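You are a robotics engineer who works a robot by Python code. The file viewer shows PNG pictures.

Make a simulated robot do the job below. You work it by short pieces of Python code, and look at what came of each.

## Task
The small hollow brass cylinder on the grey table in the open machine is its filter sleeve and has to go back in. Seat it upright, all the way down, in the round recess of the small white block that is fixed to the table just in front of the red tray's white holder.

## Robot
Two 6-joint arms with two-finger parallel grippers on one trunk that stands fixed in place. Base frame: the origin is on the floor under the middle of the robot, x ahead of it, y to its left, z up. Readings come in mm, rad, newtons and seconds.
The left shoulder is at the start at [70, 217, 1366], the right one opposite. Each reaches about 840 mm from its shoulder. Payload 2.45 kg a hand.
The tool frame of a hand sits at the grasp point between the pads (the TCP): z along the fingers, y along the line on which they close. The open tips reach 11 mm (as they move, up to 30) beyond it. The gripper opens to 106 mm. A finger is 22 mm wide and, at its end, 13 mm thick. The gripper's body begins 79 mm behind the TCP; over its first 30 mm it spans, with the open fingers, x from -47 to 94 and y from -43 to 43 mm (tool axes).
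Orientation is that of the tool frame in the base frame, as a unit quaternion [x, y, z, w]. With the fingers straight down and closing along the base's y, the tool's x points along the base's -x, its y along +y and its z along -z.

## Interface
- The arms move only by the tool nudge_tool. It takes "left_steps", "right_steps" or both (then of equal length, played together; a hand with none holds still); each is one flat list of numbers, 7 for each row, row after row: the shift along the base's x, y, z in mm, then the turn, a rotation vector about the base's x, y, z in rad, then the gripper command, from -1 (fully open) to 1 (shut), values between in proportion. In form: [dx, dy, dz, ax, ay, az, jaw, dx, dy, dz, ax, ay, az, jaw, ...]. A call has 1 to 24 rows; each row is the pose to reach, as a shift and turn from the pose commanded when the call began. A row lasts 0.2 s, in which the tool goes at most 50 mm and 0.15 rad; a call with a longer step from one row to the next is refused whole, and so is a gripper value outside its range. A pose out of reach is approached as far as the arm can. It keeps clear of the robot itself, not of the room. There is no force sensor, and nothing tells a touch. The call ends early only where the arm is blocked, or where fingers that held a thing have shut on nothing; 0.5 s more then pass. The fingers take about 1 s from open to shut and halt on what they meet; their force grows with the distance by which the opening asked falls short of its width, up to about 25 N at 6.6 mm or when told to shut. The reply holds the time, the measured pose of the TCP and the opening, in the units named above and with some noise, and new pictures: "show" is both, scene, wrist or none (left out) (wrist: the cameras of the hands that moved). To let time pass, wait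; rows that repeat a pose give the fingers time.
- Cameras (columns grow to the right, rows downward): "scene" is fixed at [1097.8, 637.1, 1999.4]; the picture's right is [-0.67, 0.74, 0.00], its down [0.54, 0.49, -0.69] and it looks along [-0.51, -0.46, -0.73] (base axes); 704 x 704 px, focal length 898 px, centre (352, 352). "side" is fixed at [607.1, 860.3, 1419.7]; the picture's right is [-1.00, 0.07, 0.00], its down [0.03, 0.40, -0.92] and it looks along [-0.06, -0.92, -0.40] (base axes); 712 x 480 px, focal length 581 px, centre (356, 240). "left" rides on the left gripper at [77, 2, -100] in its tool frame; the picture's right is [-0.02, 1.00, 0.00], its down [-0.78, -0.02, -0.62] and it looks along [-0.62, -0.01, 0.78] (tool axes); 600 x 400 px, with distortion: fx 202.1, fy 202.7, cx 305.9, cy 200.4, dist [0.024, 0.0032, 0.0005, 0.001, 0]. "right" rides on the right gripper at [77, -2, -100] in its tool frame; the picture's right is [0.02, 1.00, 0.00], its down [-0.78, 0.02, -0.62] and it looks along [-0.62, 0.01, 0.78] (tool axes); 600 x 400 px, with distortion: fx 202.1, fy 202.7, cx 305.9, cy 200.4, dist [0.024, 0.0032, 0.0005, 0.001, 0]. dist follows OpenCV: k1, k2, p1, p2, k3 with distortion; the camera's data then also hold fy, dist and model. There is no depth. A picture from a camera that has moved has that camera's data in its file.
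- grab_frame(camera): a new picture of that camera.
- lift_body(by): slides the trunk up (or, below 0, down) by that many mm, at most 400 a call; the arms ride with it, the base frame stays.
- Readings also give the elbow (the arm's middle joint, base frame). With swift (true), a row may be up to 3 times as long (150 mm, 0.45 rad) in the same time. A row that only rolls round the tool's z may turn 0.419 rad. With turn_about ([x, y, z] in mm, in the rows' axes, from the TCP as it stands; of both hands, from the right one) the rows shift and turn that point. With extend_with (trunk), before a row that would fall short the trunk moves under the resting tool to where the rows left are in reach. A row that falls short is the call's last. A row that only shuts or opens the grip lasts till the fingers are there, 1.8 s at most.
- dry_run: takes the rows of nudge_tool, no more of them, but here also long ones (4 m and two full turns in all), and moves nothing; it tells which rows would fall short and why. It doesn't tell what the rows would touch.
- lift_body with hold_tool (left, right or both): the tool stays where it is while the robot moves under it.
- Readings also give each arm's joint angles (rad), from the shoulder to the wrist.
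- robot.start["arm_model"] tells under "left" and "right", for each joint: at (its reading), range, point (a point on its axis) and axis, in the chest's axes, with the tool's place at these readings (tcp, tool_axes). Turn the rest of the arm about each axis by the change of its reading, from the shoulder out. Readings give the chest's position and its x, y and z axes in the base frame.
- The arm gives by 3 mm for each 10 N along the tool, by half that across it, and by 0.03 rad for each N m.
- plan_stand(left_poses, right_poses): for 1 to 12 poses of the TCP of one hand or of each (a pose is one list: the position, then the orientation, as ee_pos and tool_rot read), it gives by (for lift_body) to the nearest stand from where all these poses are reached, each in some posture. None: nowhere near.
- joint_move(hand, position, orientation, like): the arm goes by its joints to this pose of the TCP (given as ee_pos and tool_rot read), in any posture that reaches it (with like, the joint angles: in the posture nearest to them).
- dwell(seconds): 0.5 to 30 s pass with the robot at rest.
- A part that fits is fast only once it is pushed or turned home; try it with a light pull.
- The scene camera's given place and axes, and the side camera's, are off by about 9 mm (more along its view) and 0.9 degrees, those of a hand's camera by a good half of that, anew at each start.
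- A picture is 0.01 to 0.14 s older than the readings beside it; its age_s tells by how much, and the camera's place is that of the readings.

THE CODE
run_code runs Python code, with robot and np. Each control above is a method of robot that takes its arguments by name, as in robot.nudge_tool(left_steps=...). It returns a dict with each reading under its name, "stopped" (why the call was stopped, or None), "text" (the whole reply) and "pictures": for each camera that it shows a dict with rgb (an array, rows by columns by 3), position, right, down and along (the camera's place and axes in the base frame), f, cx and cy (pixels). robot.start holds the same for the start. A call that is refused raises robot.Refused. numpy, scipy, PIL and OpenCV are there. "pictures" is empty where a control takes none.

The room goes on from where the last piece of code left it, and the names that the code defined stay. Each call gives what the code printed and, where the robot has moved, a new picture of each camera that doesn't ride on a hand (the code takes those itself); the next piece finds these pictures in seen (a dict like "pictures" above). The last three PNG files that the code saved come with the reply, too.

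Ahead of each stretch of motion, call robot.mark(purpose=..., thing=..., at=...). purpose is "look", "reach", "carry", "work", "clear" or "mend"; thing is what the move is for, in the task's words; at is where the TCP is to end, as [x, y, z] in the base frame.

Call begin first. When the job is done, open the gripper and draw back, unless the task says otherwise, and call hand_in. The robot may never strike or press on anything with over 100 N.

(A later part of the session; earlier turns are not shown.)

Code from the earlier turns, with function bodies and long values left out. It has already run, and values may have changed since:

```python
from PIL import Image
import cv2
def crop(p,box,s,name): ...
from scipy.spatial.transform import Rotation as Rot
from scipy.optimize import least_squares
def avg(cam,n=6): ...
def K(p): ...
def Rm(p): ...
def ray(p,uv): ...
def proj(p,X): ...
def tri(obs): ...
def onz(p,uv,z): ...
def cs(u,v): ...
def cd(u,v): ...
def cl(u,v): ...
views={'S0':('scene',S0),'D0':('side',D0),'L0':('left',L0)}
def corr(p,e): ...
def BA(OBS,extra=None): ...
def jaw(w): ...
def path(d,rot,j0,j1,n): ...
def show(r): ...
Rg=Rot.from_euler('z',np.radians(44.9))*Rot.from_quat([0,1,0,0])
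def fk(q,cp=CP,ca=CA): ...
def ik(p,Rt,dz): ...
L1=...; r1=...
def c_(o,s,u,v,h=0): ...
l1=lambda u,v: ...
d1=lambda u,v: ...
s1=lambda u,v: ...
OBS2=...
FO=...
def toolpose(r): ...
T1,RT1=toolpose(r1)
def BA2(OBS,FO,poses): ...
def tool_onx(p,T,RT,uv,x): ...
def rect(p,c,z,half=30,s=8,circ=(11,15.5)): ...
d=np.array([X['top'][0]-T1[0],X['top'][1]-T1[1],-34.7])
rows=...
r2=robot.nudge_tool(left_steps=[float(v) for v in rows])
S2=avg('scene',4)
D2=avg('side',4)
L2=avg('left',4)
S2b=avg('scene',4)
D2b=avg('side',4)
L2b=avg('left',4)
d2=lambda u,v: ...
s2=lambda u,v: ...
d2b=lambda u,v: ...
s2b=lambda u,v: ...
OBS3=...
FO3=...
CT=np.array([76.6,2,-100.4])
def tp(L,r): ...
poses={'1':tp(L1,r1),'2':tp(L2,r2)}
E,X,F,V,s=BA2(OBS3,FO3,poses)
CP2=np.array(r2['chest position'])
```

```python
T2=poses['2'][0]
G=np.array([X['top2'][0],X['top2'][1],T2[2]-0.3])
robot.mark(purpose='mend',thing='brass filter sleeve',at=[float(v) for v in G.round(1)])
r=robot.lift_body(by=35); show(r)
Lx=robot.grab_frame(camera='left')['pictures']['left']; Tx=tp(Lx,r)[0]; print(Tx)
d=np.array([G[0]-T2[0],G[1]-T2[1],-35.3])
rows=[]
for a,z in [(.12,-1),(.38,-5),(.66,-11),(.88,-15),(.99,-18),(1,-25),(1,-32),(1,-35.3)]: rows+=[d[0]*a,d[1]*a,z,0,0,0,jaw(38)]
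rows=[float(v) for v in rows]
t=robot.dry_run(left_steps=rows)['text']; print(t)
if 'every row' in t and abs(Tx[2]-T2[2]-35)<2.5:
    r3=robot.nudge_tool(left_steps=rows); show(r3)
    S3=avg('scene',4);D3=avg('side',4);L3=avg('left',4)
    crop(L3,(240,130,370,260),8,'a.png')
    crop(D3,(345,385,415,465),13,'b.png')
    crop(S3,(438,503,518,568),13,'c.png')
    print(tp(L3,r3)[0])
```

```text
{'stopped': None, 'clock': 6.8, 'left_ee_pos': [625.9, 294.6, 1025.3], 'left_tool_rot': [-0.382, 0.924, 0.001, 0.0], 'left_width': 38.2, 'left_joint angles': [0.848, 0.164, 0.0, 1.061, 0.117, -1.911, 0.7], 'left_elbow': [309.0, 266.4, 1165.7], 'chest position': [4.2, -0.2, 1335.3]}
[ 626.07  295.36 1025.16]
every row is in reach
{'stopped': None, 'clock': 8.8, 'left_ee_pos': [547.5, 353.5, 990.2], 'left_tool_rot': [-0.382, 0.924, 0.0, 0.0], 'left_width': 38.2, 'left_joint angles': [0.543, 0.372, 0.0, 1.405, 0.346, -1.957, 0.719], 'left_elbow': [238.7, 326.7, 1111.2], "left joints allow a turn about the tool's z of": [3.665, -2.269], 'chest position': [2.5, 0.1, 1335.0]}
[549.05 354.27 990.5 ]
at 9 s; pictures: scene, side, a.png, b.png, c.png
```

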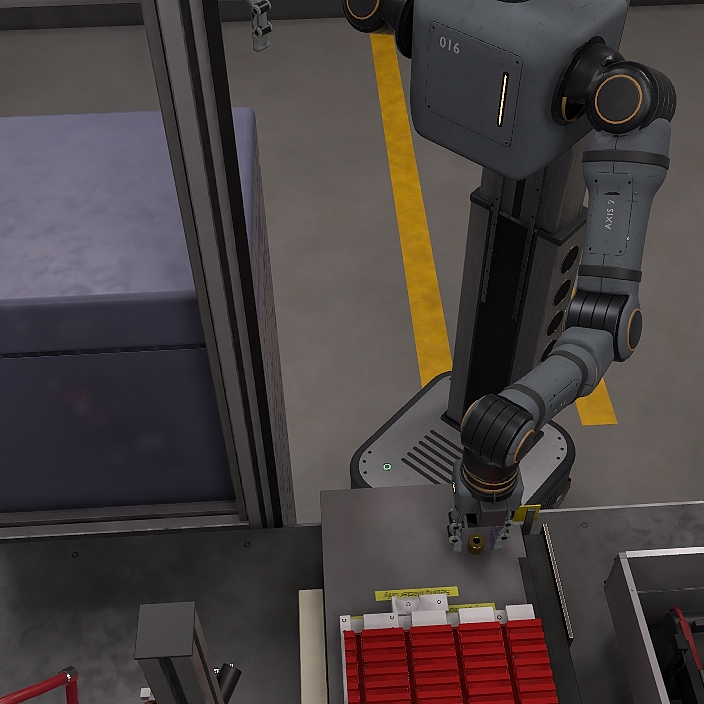

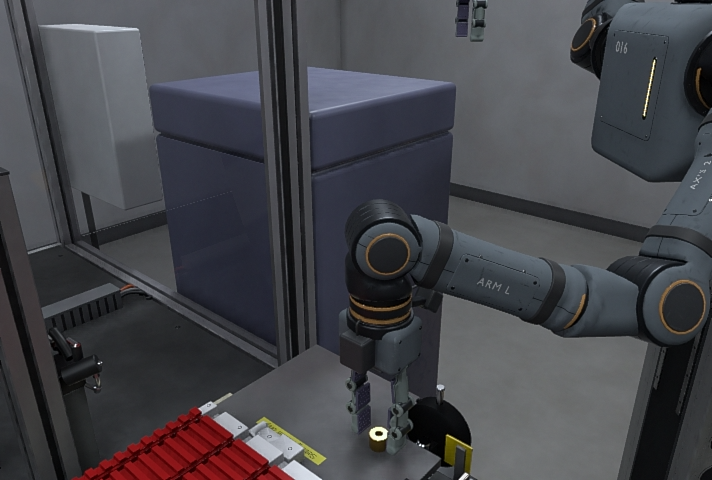

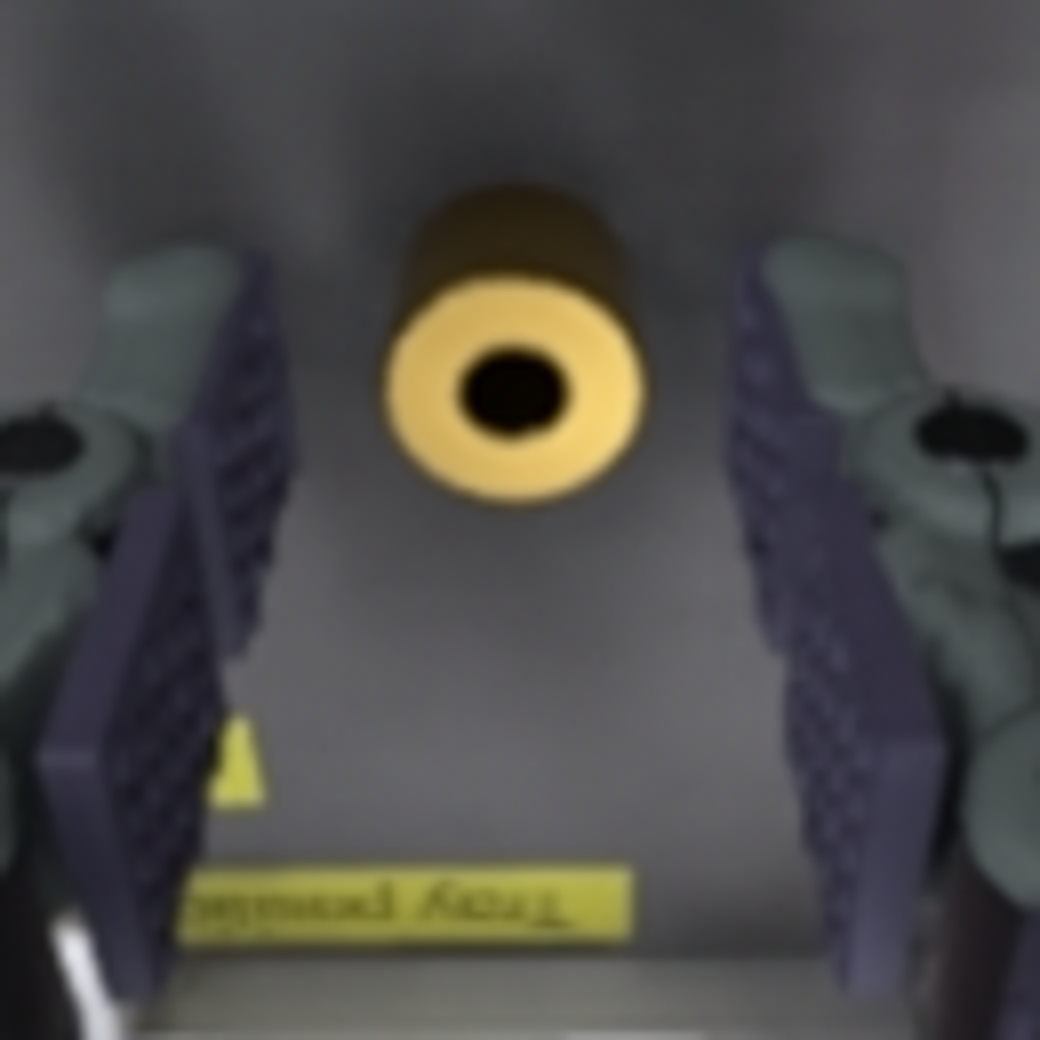

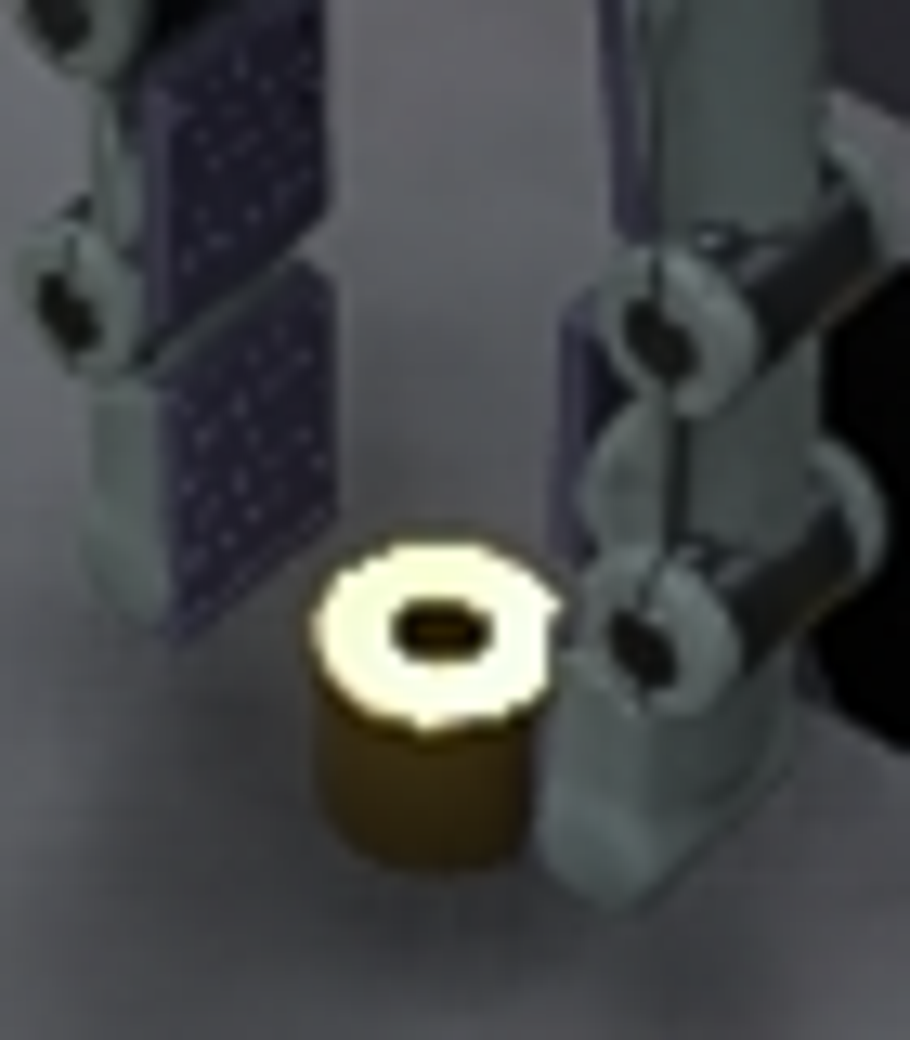

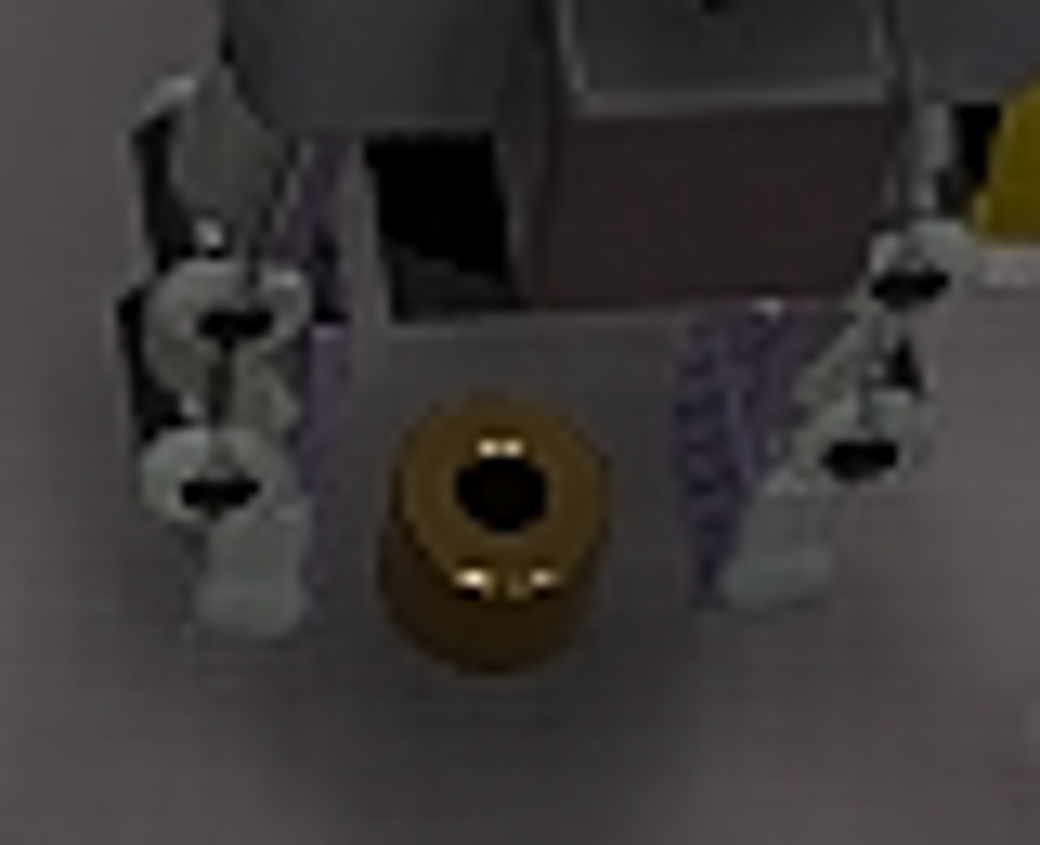

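```python
T3,RT3=tp(L3,r3)
V3=corr(L3,E['left'])
Xt,e=tri([(V3,l1(514,391)),(V['D2'],c_((345,385),13,442,631)),(V['S2'],c_((438,503),13,502,489))]); print(Xt,e,RT3.T@(Xt-T3))
robot.mark(purpose='reach',thing='brass filter sleeve',at=[float(v) for v in T3.round(1)])
r4=robot.nudge_tool(left_steps=[0,0,0,0,0,0,1.0]); show(r4)
S4=avg('scene',4);D4=avg('side',4);L4=avg('left',4)
crop(L4,(240,130,370,260),8,'a.png')
crop(D4,(345,385,415,465),13,'b.png')
crop(S4,(438,503,518,568),13,'c.png')
print(tp(L4,r4)[0])
```

```text
[549.25 353.66 970.3 ] [array([-1.29,  0.48]), array([0.68, 0.17]), array([0.13, 0.02])] [ 0.29 -0.57 20.2 ]
{'stopped': None, 'clock': 9.6, 'left_ee_pos': [547.2, 353.4, 990.1], 'left_tool_rot': [-0.382, 0.924, -0.001, 0.0], 'left_width': 21.4, 'left_joint angles': [0.543, 0.372, 0.0, 1.405, 0.346, -1.957, 0.719], 'left_elbow': [238.7, 326.7, 1111.2], "left joints allow a turn about the tool's z of": [3.665, -2.269], 'chest position': [2.5, -0.0, 1335.0]}
[548.93 353.99 990.45]
at 10 s; pictures: scene, side, a.png, b.png, c.png
```

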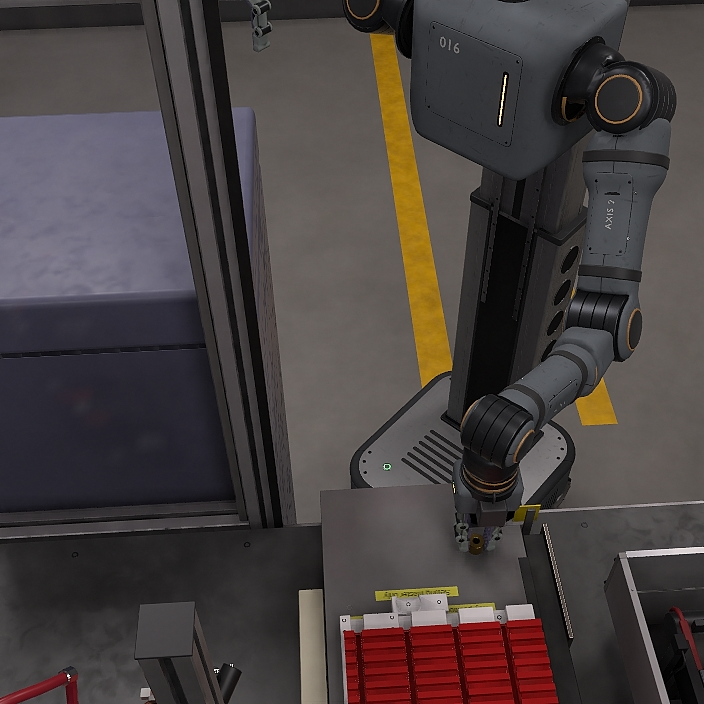

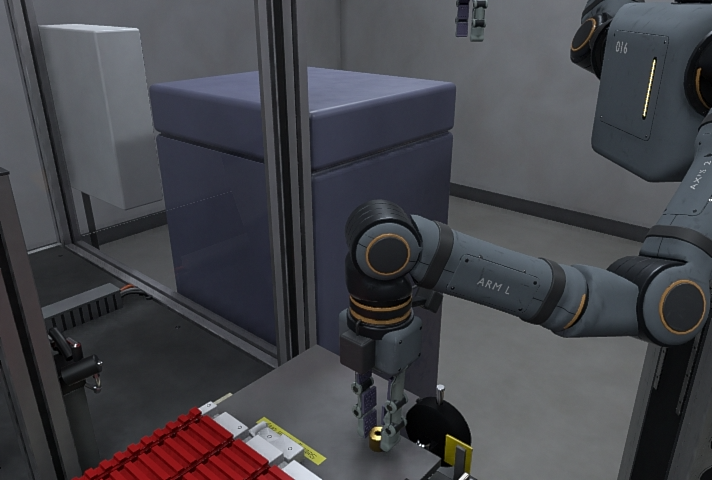

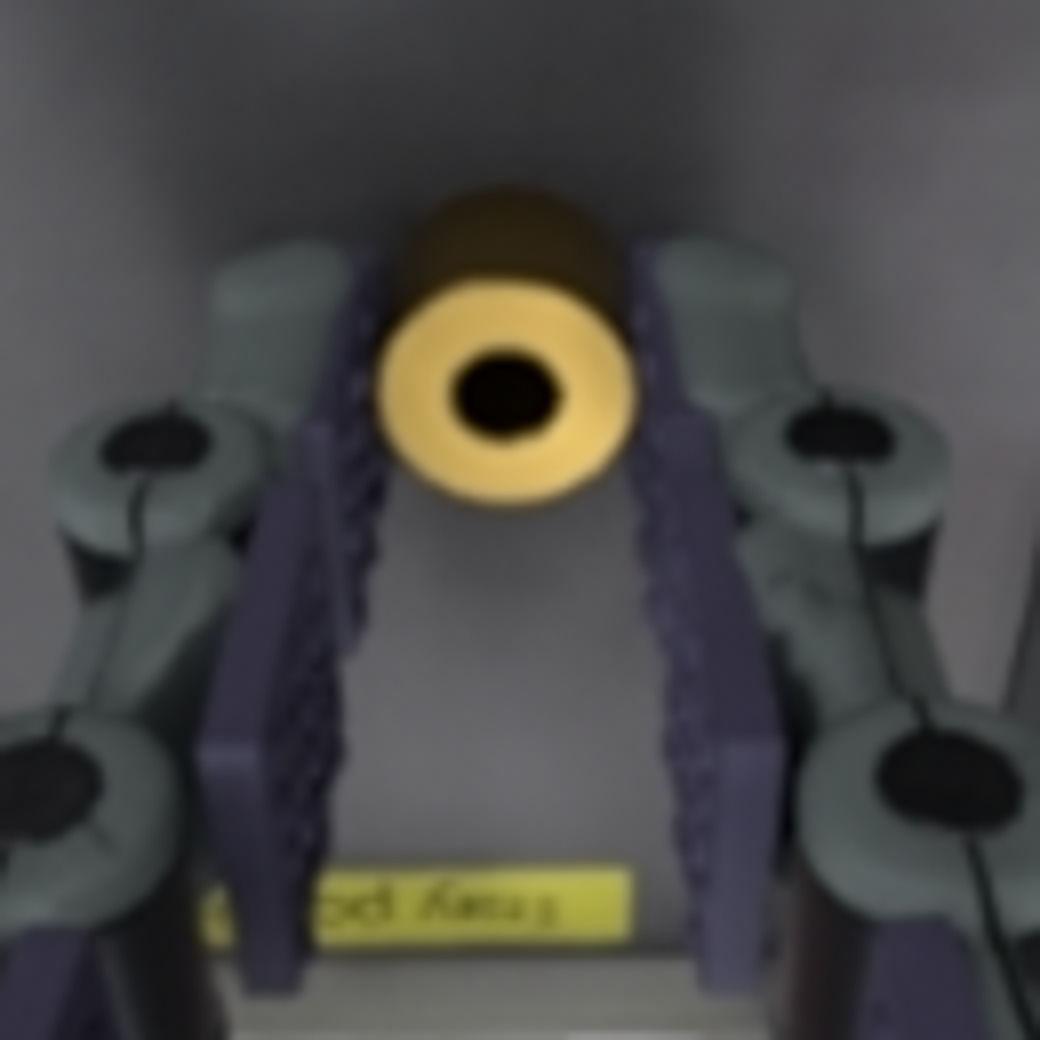

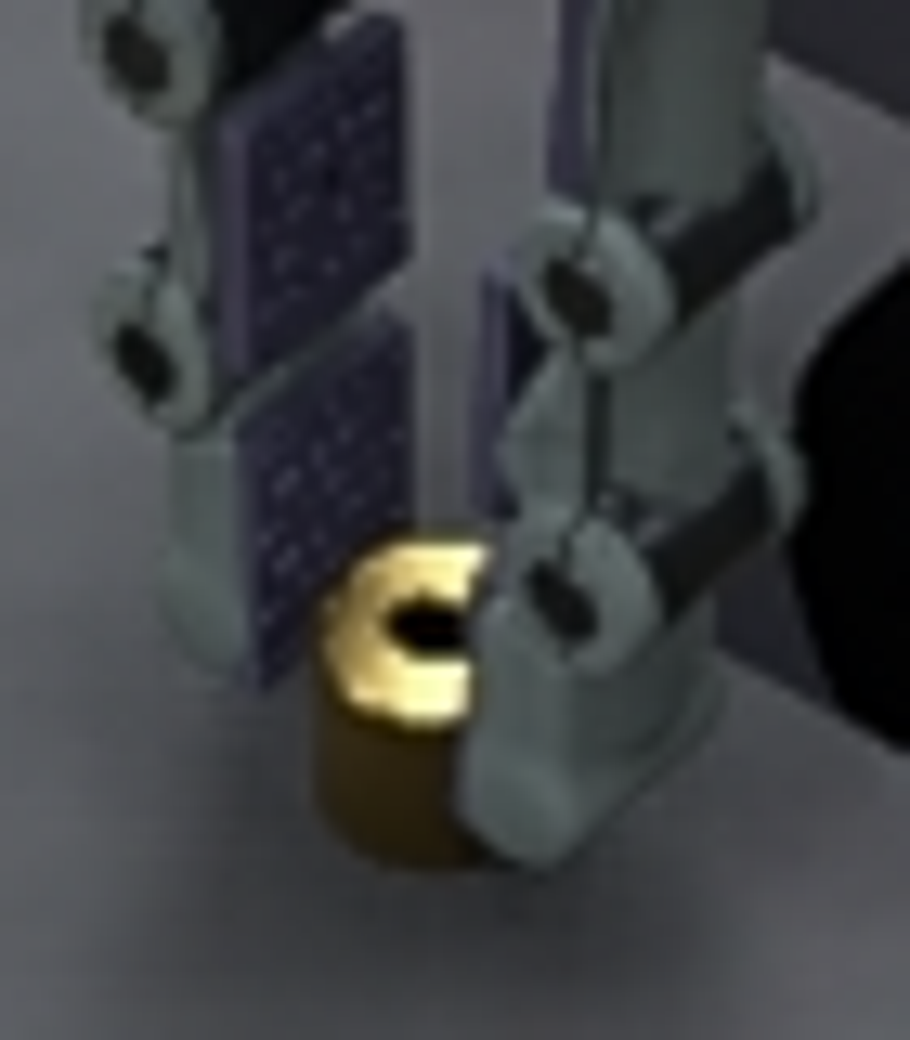

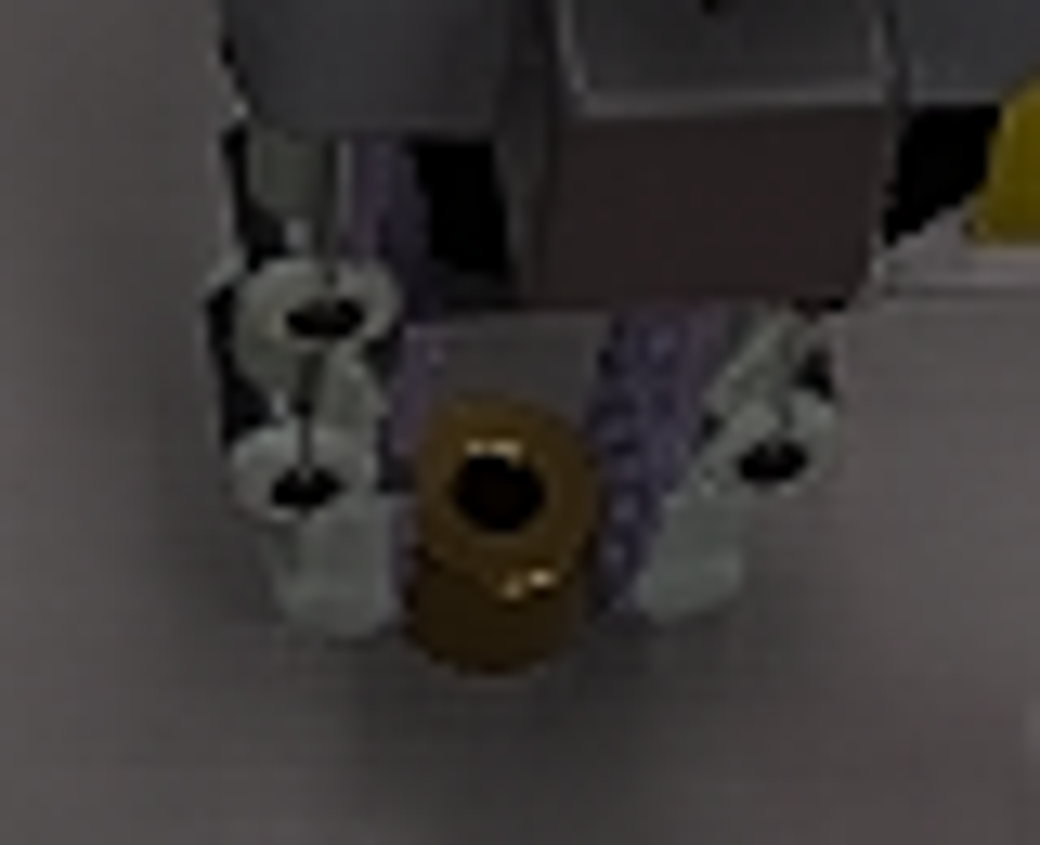

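```python
T4=tp(L4,r4)[0]
d=np.array([123.7,-12.7])
rows=[]
for a,z in [(0,7),(.04,18),(.17,31),(.37,44),(.58,54),(.76,60),(.89,63),(.97,63),(1,63)]: rows+=[d[0]*a,d[1]*a,z,0,0,0,1.0]
rows=[float(v) for v in rows]
t=robot.dry_run(left_steps=rows)['text']; print(t)
if 'every row' in t:
    robot.mark(purpose='carry',thing='brass filter sleeve',at=[673,341,1000])
    r=robot.nudge_tool(left_steps=rows); show(r)
    Lx=robot.grab_frame(camera='left')['pictures']['left']; Tx=tp(Lx,r)[0]; print(Tx)
    if r['stopped'] is None and r['left_width']>19 and np.linalg.norm(Tx-T4-[d[0],d[1],63])<3.5:
        r5=robot.lift_body(by=-40); show(r5)
    else: r5=r
    S5=avg('scene',4);D5=avg('side',4);L5=avg('left',4)
    crop(L5,(240,110,370,240),8,'a.png')
    crop(D5,(235,385,315,465),12,'b.png')
    crop(S5,(372,560,452,630),13,'c.png')
    print(tp(L5,r5)[0])
```

```text
every row is in reach
{'stopped': None, 'clock': 12.6, 'left_ee_pos': [672.2, 342.5, 1052.9], 'left_tool_rot': [-0.382, 0.924, 0.001, 0.001], 'left_width': 21.4, 'left_joint angles': [1.194, 0.213, 0.0, 0.513, 0.079, -1.707, 0.595], 'left_elbow': [351.6, 278.9, 1255.8], "left joints allow a turn about the tool's z of": [3.491, -2.269], 'chest position': [3.4, -1.1, 1334.3]}
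[ 673.66  341.54 1052.7 ]
{'stopped': None, 'clock': 13.8, 'left_ee_pos': [671.9, 341.2, 1012.7], 'left_tool_rot': [-0.382, 0.924, 0.0, 0.001], 'left_width': 21.4, 'left_joint angles': [1.185, 0.213, 0.0, 0.527, 0.08, -1.712, 0.597], 'left_elbow': [350.6, 279.5, 1213.4], 'chest position': [3.1, -0.1, 1296.6]}
[ 673.44  340.85 1013.94]
at 14 s; pictures: scene, side, a.png, b.png, c.png
```

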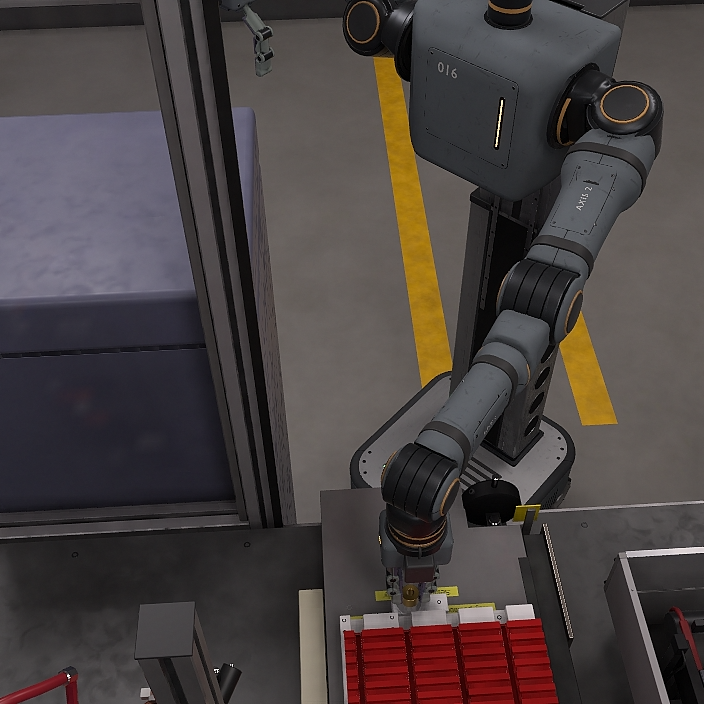

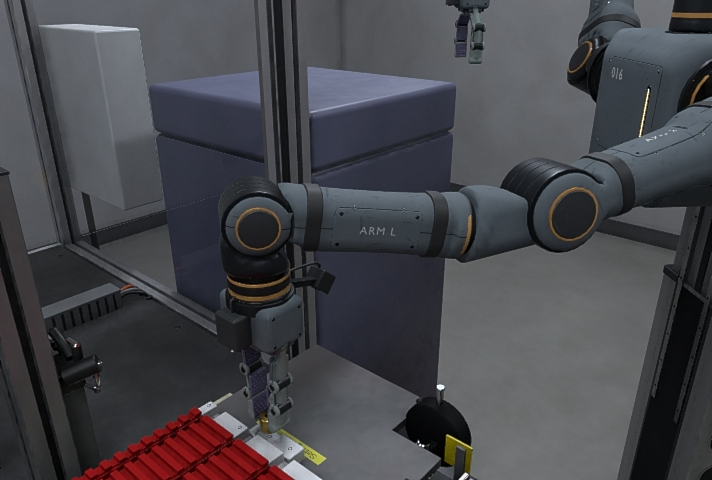

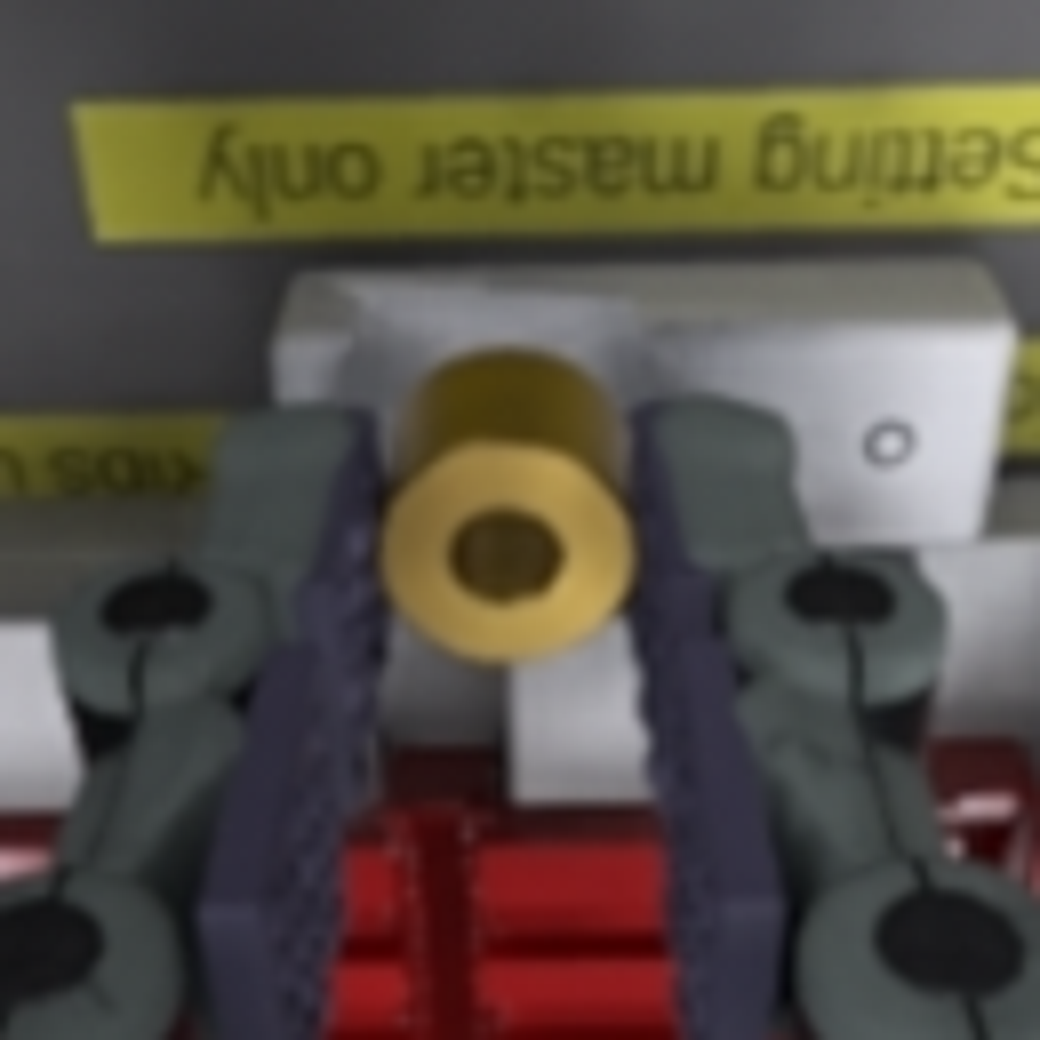

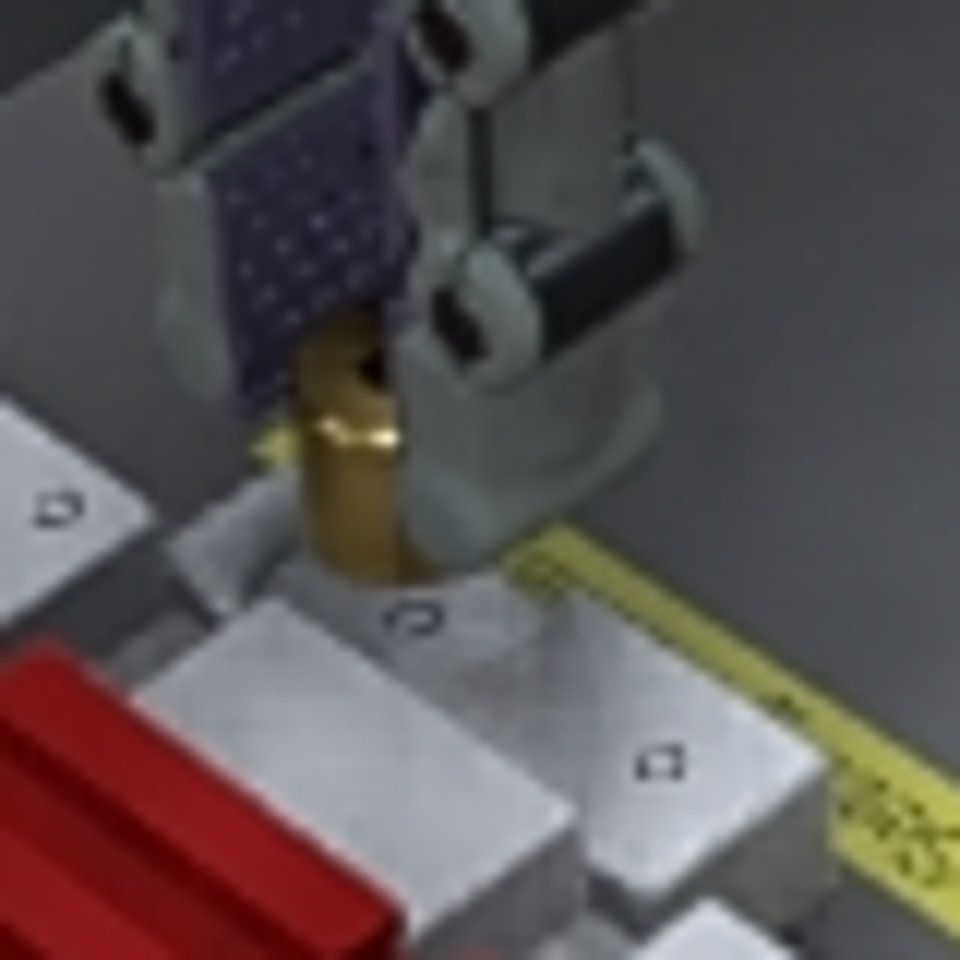

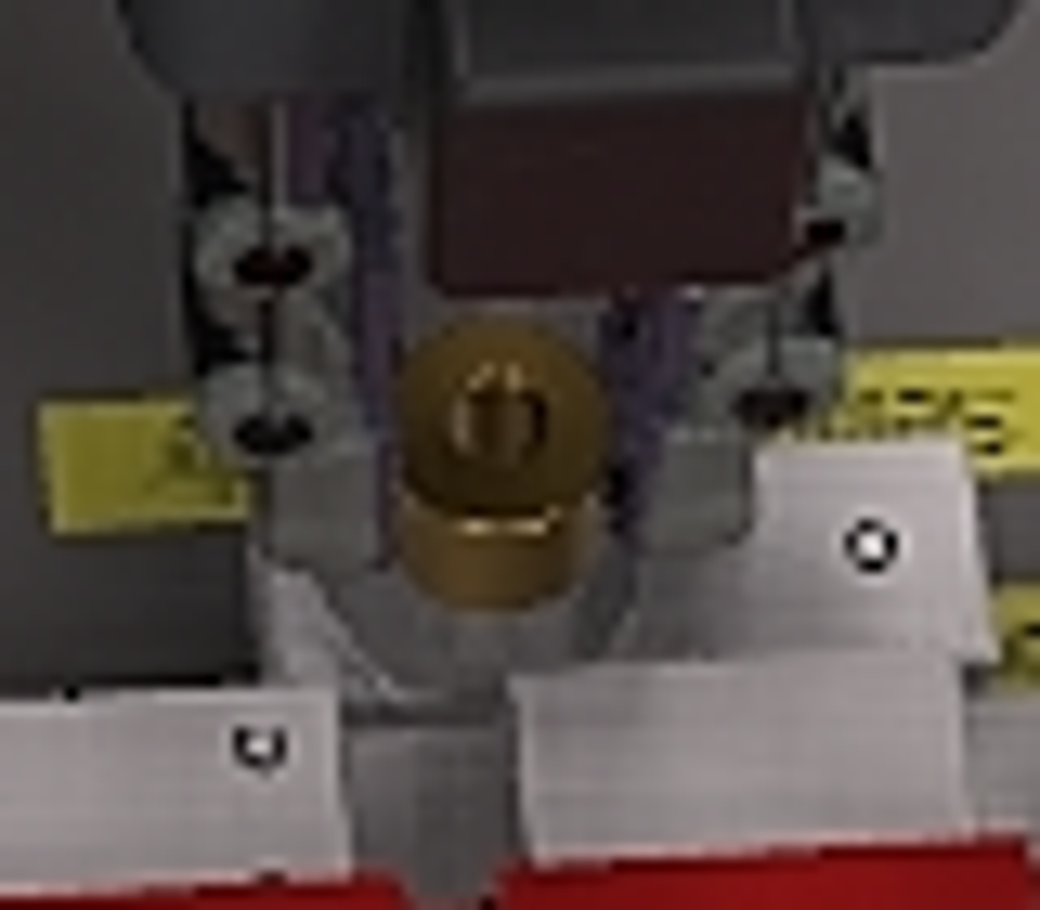

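```python
l5=lambda u,v:c_((240,110),8,u,v,.5); d5=lambda u,v:c_((235,385),12,u,v); s5=lambda u,v:c_((372,560),13,u,v)
V5=corr(L5,E['left'])
ob=[('lA',l5(69,103)),('lB',l5(95,244)),('bs',l5(890,444)),('bc',l5(1019,322))]
print([proj(V5,X[k])[0]-uv for k,uv in ob])
sg=np.array([1,1,1,.002,.002,.002])
e=least_squares(lambda e:np.concatenate([(proj(corr(V5,e*sg),X[k])[0]-uv)/.4 for k,uv in ob]+[e]),np.zeros(6)); print(e.x,e.fun)
V5=corr(V5,e.x*sg)
Xt,er=tri([(V5,l5(506,553)),(V['S2'],s5(503,419))]); print('top',Xt,er,'offset',Xt-X['rs'],(proj(V['D2'],Xt)[0]-[235,385])*12)
def rectv(p,s=10):
    a=np.array([474.62,363.32,972.5]);b=np.array([451.68,386.91,972.1]);u=(a-b)/np.linalg.norm(a-b)
    A,B=np.meshgrid(np.arange(-6,40,1/s),np.arange(-15,50,1/s))
    uv=proj(p,b+A.reshape(-1,1)*u+B.reshape(-1,1)*[0,0,-1]).reshape(A.shape+(2,)).astype(np.float32)
    return cv2.remap(p['rgb'],uv[...,0],uv[...,1],cv2.INTER_CUBIC)
Rr=avg('right',4)
Image.fromarray(np.hstack([rectv(p) for p in [V['L0'],V['L1'],V3]])).save('a.png')
crop(L3,(0,0,600,400),2,'b.png');crop(Rr,(0,0,600,400),2,'c.png')
```

```text
[array([ 1.16, -1.82]), array([ 1.28, -1.61]), array([ 1.5 , -1.33]), array([ 1.24, -0.79])]
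[ 0.86 -0.83 -0.25 -0.37 -0.08 -0.76] [-0.1  -0.79  0.38 -0.54  0.48 -0.24 -0.46  1.27  0.86 -0.83 -0.25 -0.37
 -0.08 -0.76]
top [672.07 341.5  993.94] [array([0.56, 0.07]), array([-0.34, -0.06])] offset [-1.47  0.74 30.47] [408.94 363.97]
at 14 s; pictures: a.png, b.png, c.png
```

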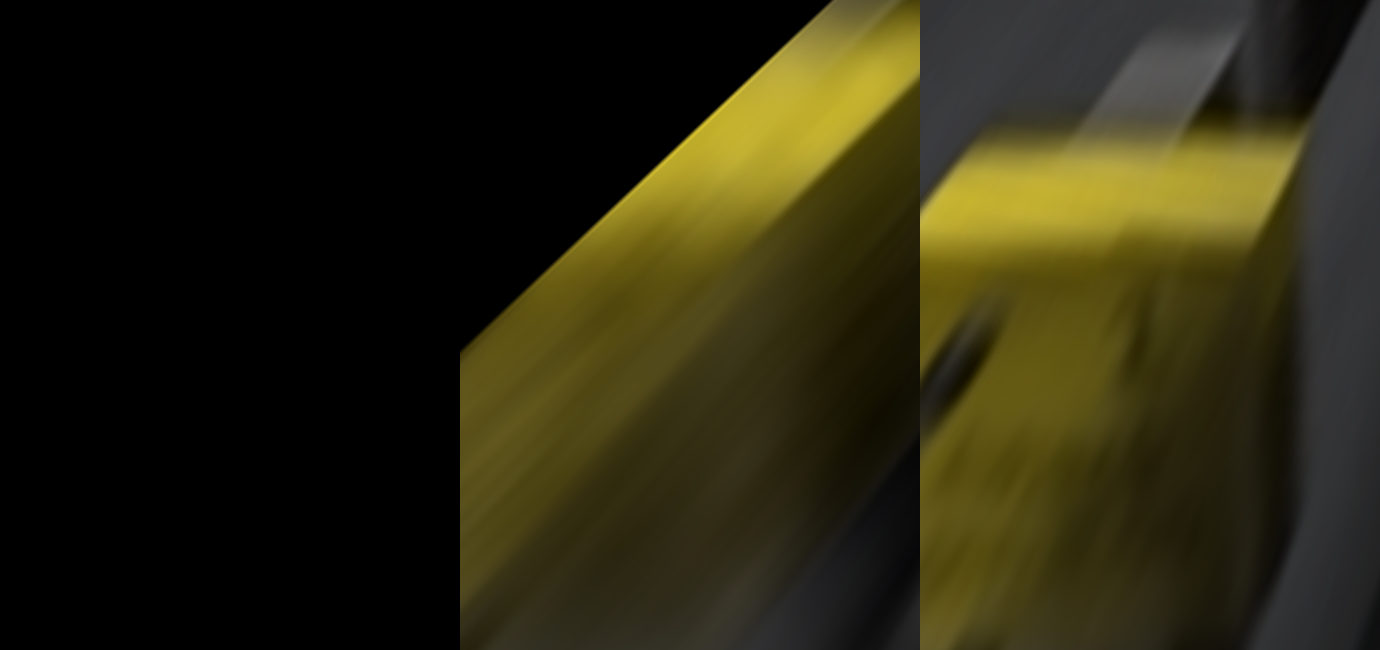

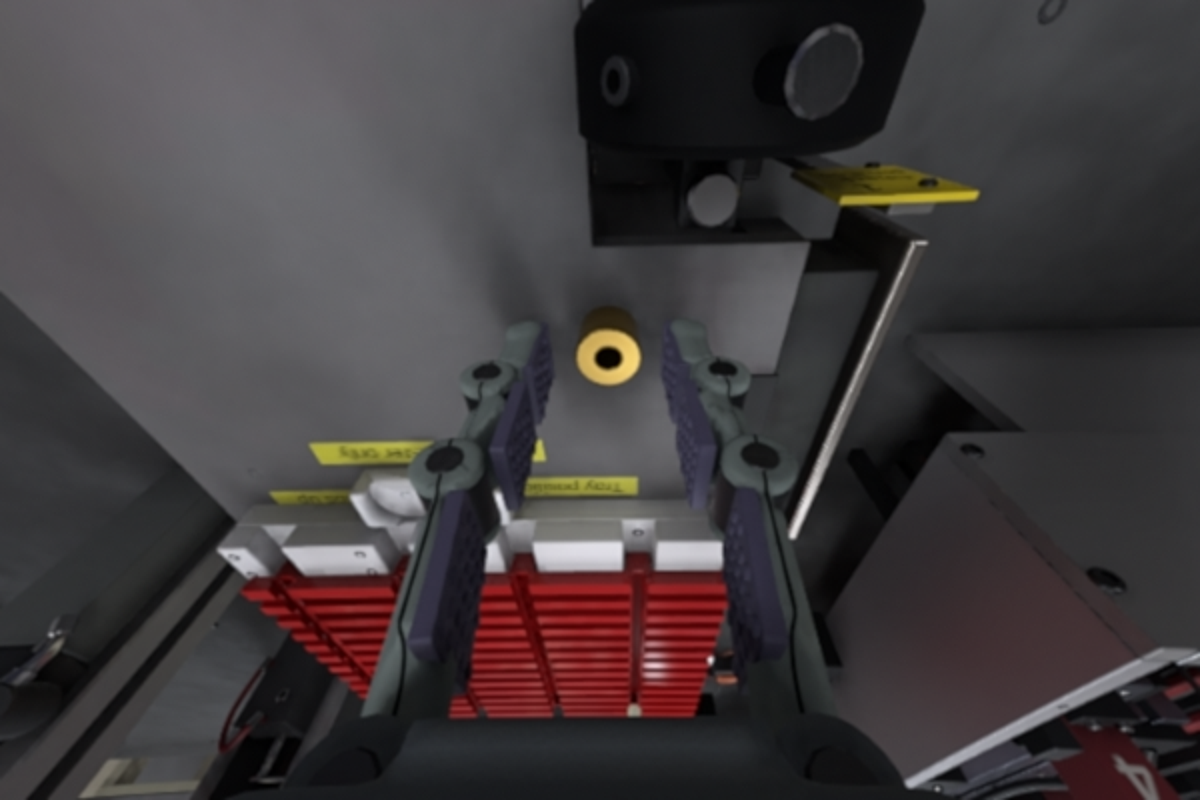

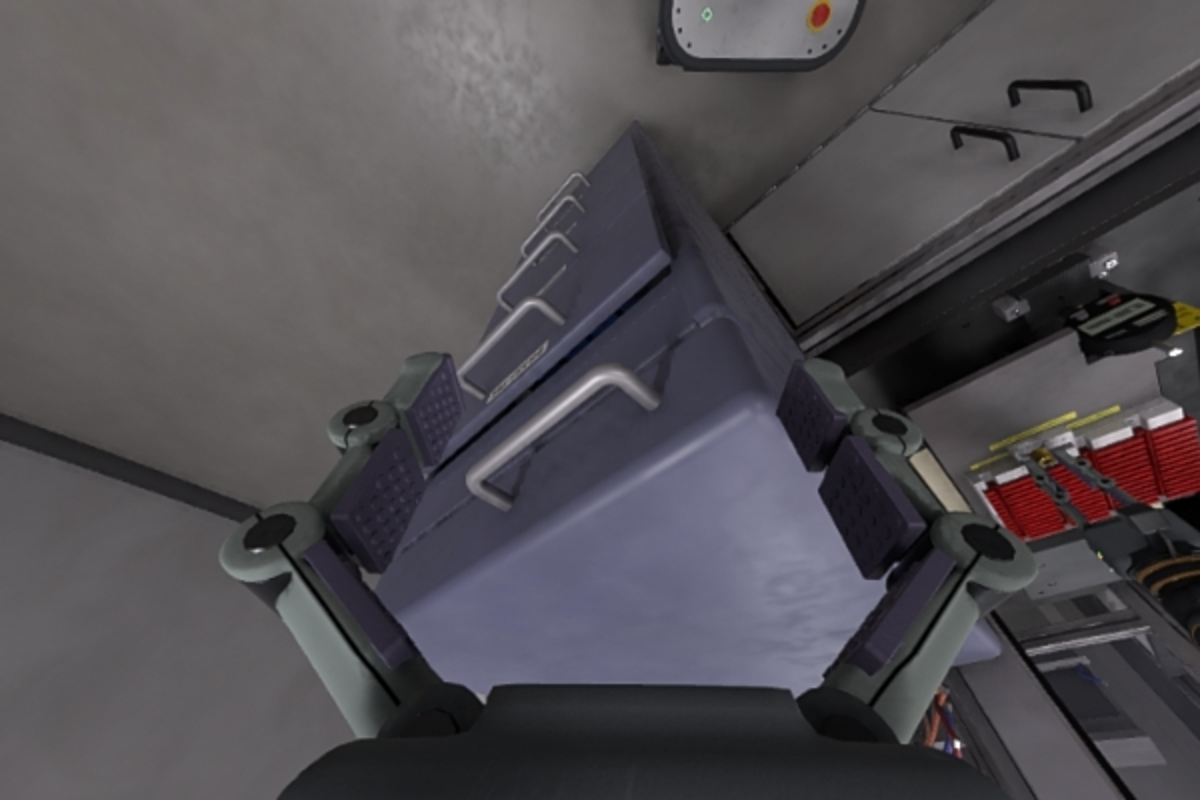

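```python
rows=[]
for a,z in [(.8,-4),(1,-8.5),(1,-12),(1,-14.2),(1,-15.6)]: rows+=[1.3*a,-.7*a,z,0,0,0,1.0]
t=robot.dry_run(left_steps=rows)['text']; print(t)
if 'every row' in t:
    robot.mark(purpose='carry',thing='brass filter sleeve',at=[673.5,340.5,998])
    r6=robot.nudge_tool(left_steps=rows); show(r6)
    S6=avg('scene',4);D6=avg('side',4);L6=avg('left',4)
    crop(L6,(240,110,370,240),8,'a.png')
    crop(D6,(235,385,315,465),12,'b.png')
    crop(S6,(372,560,452,630),13,'c.png')
    print(tp(L6,r6)[0], fk(r6['left_joint angles'])[0]-fk(r5['left_joint angles'])[0])
```

```text
every row is in reach
{'stopped': None, 'clock': 14.9, 'left_ee_pos': [674.2, 341.0, 1000.6], 'left_tool_rot': [-0.382, 0.924, 0.0, 0.002], 'left_width': 21.4, 'left_joint angles': [1.208, 0.209, 0.0, 0.443, 0.075, -1.651, 0.593], 'left_elbow': [354.2, 279.3, 1221.1], "left joints allow a turn about the tool's z of": [3.491, -2.269], 'chest position': [2.6, -0.6, 1296.7]}
[ 674.12  341.13 1000.49] [  2.36  -0.49 -13.5 ]
at 15 s; pictures: scene, side, a.png, b.png, c.png
```

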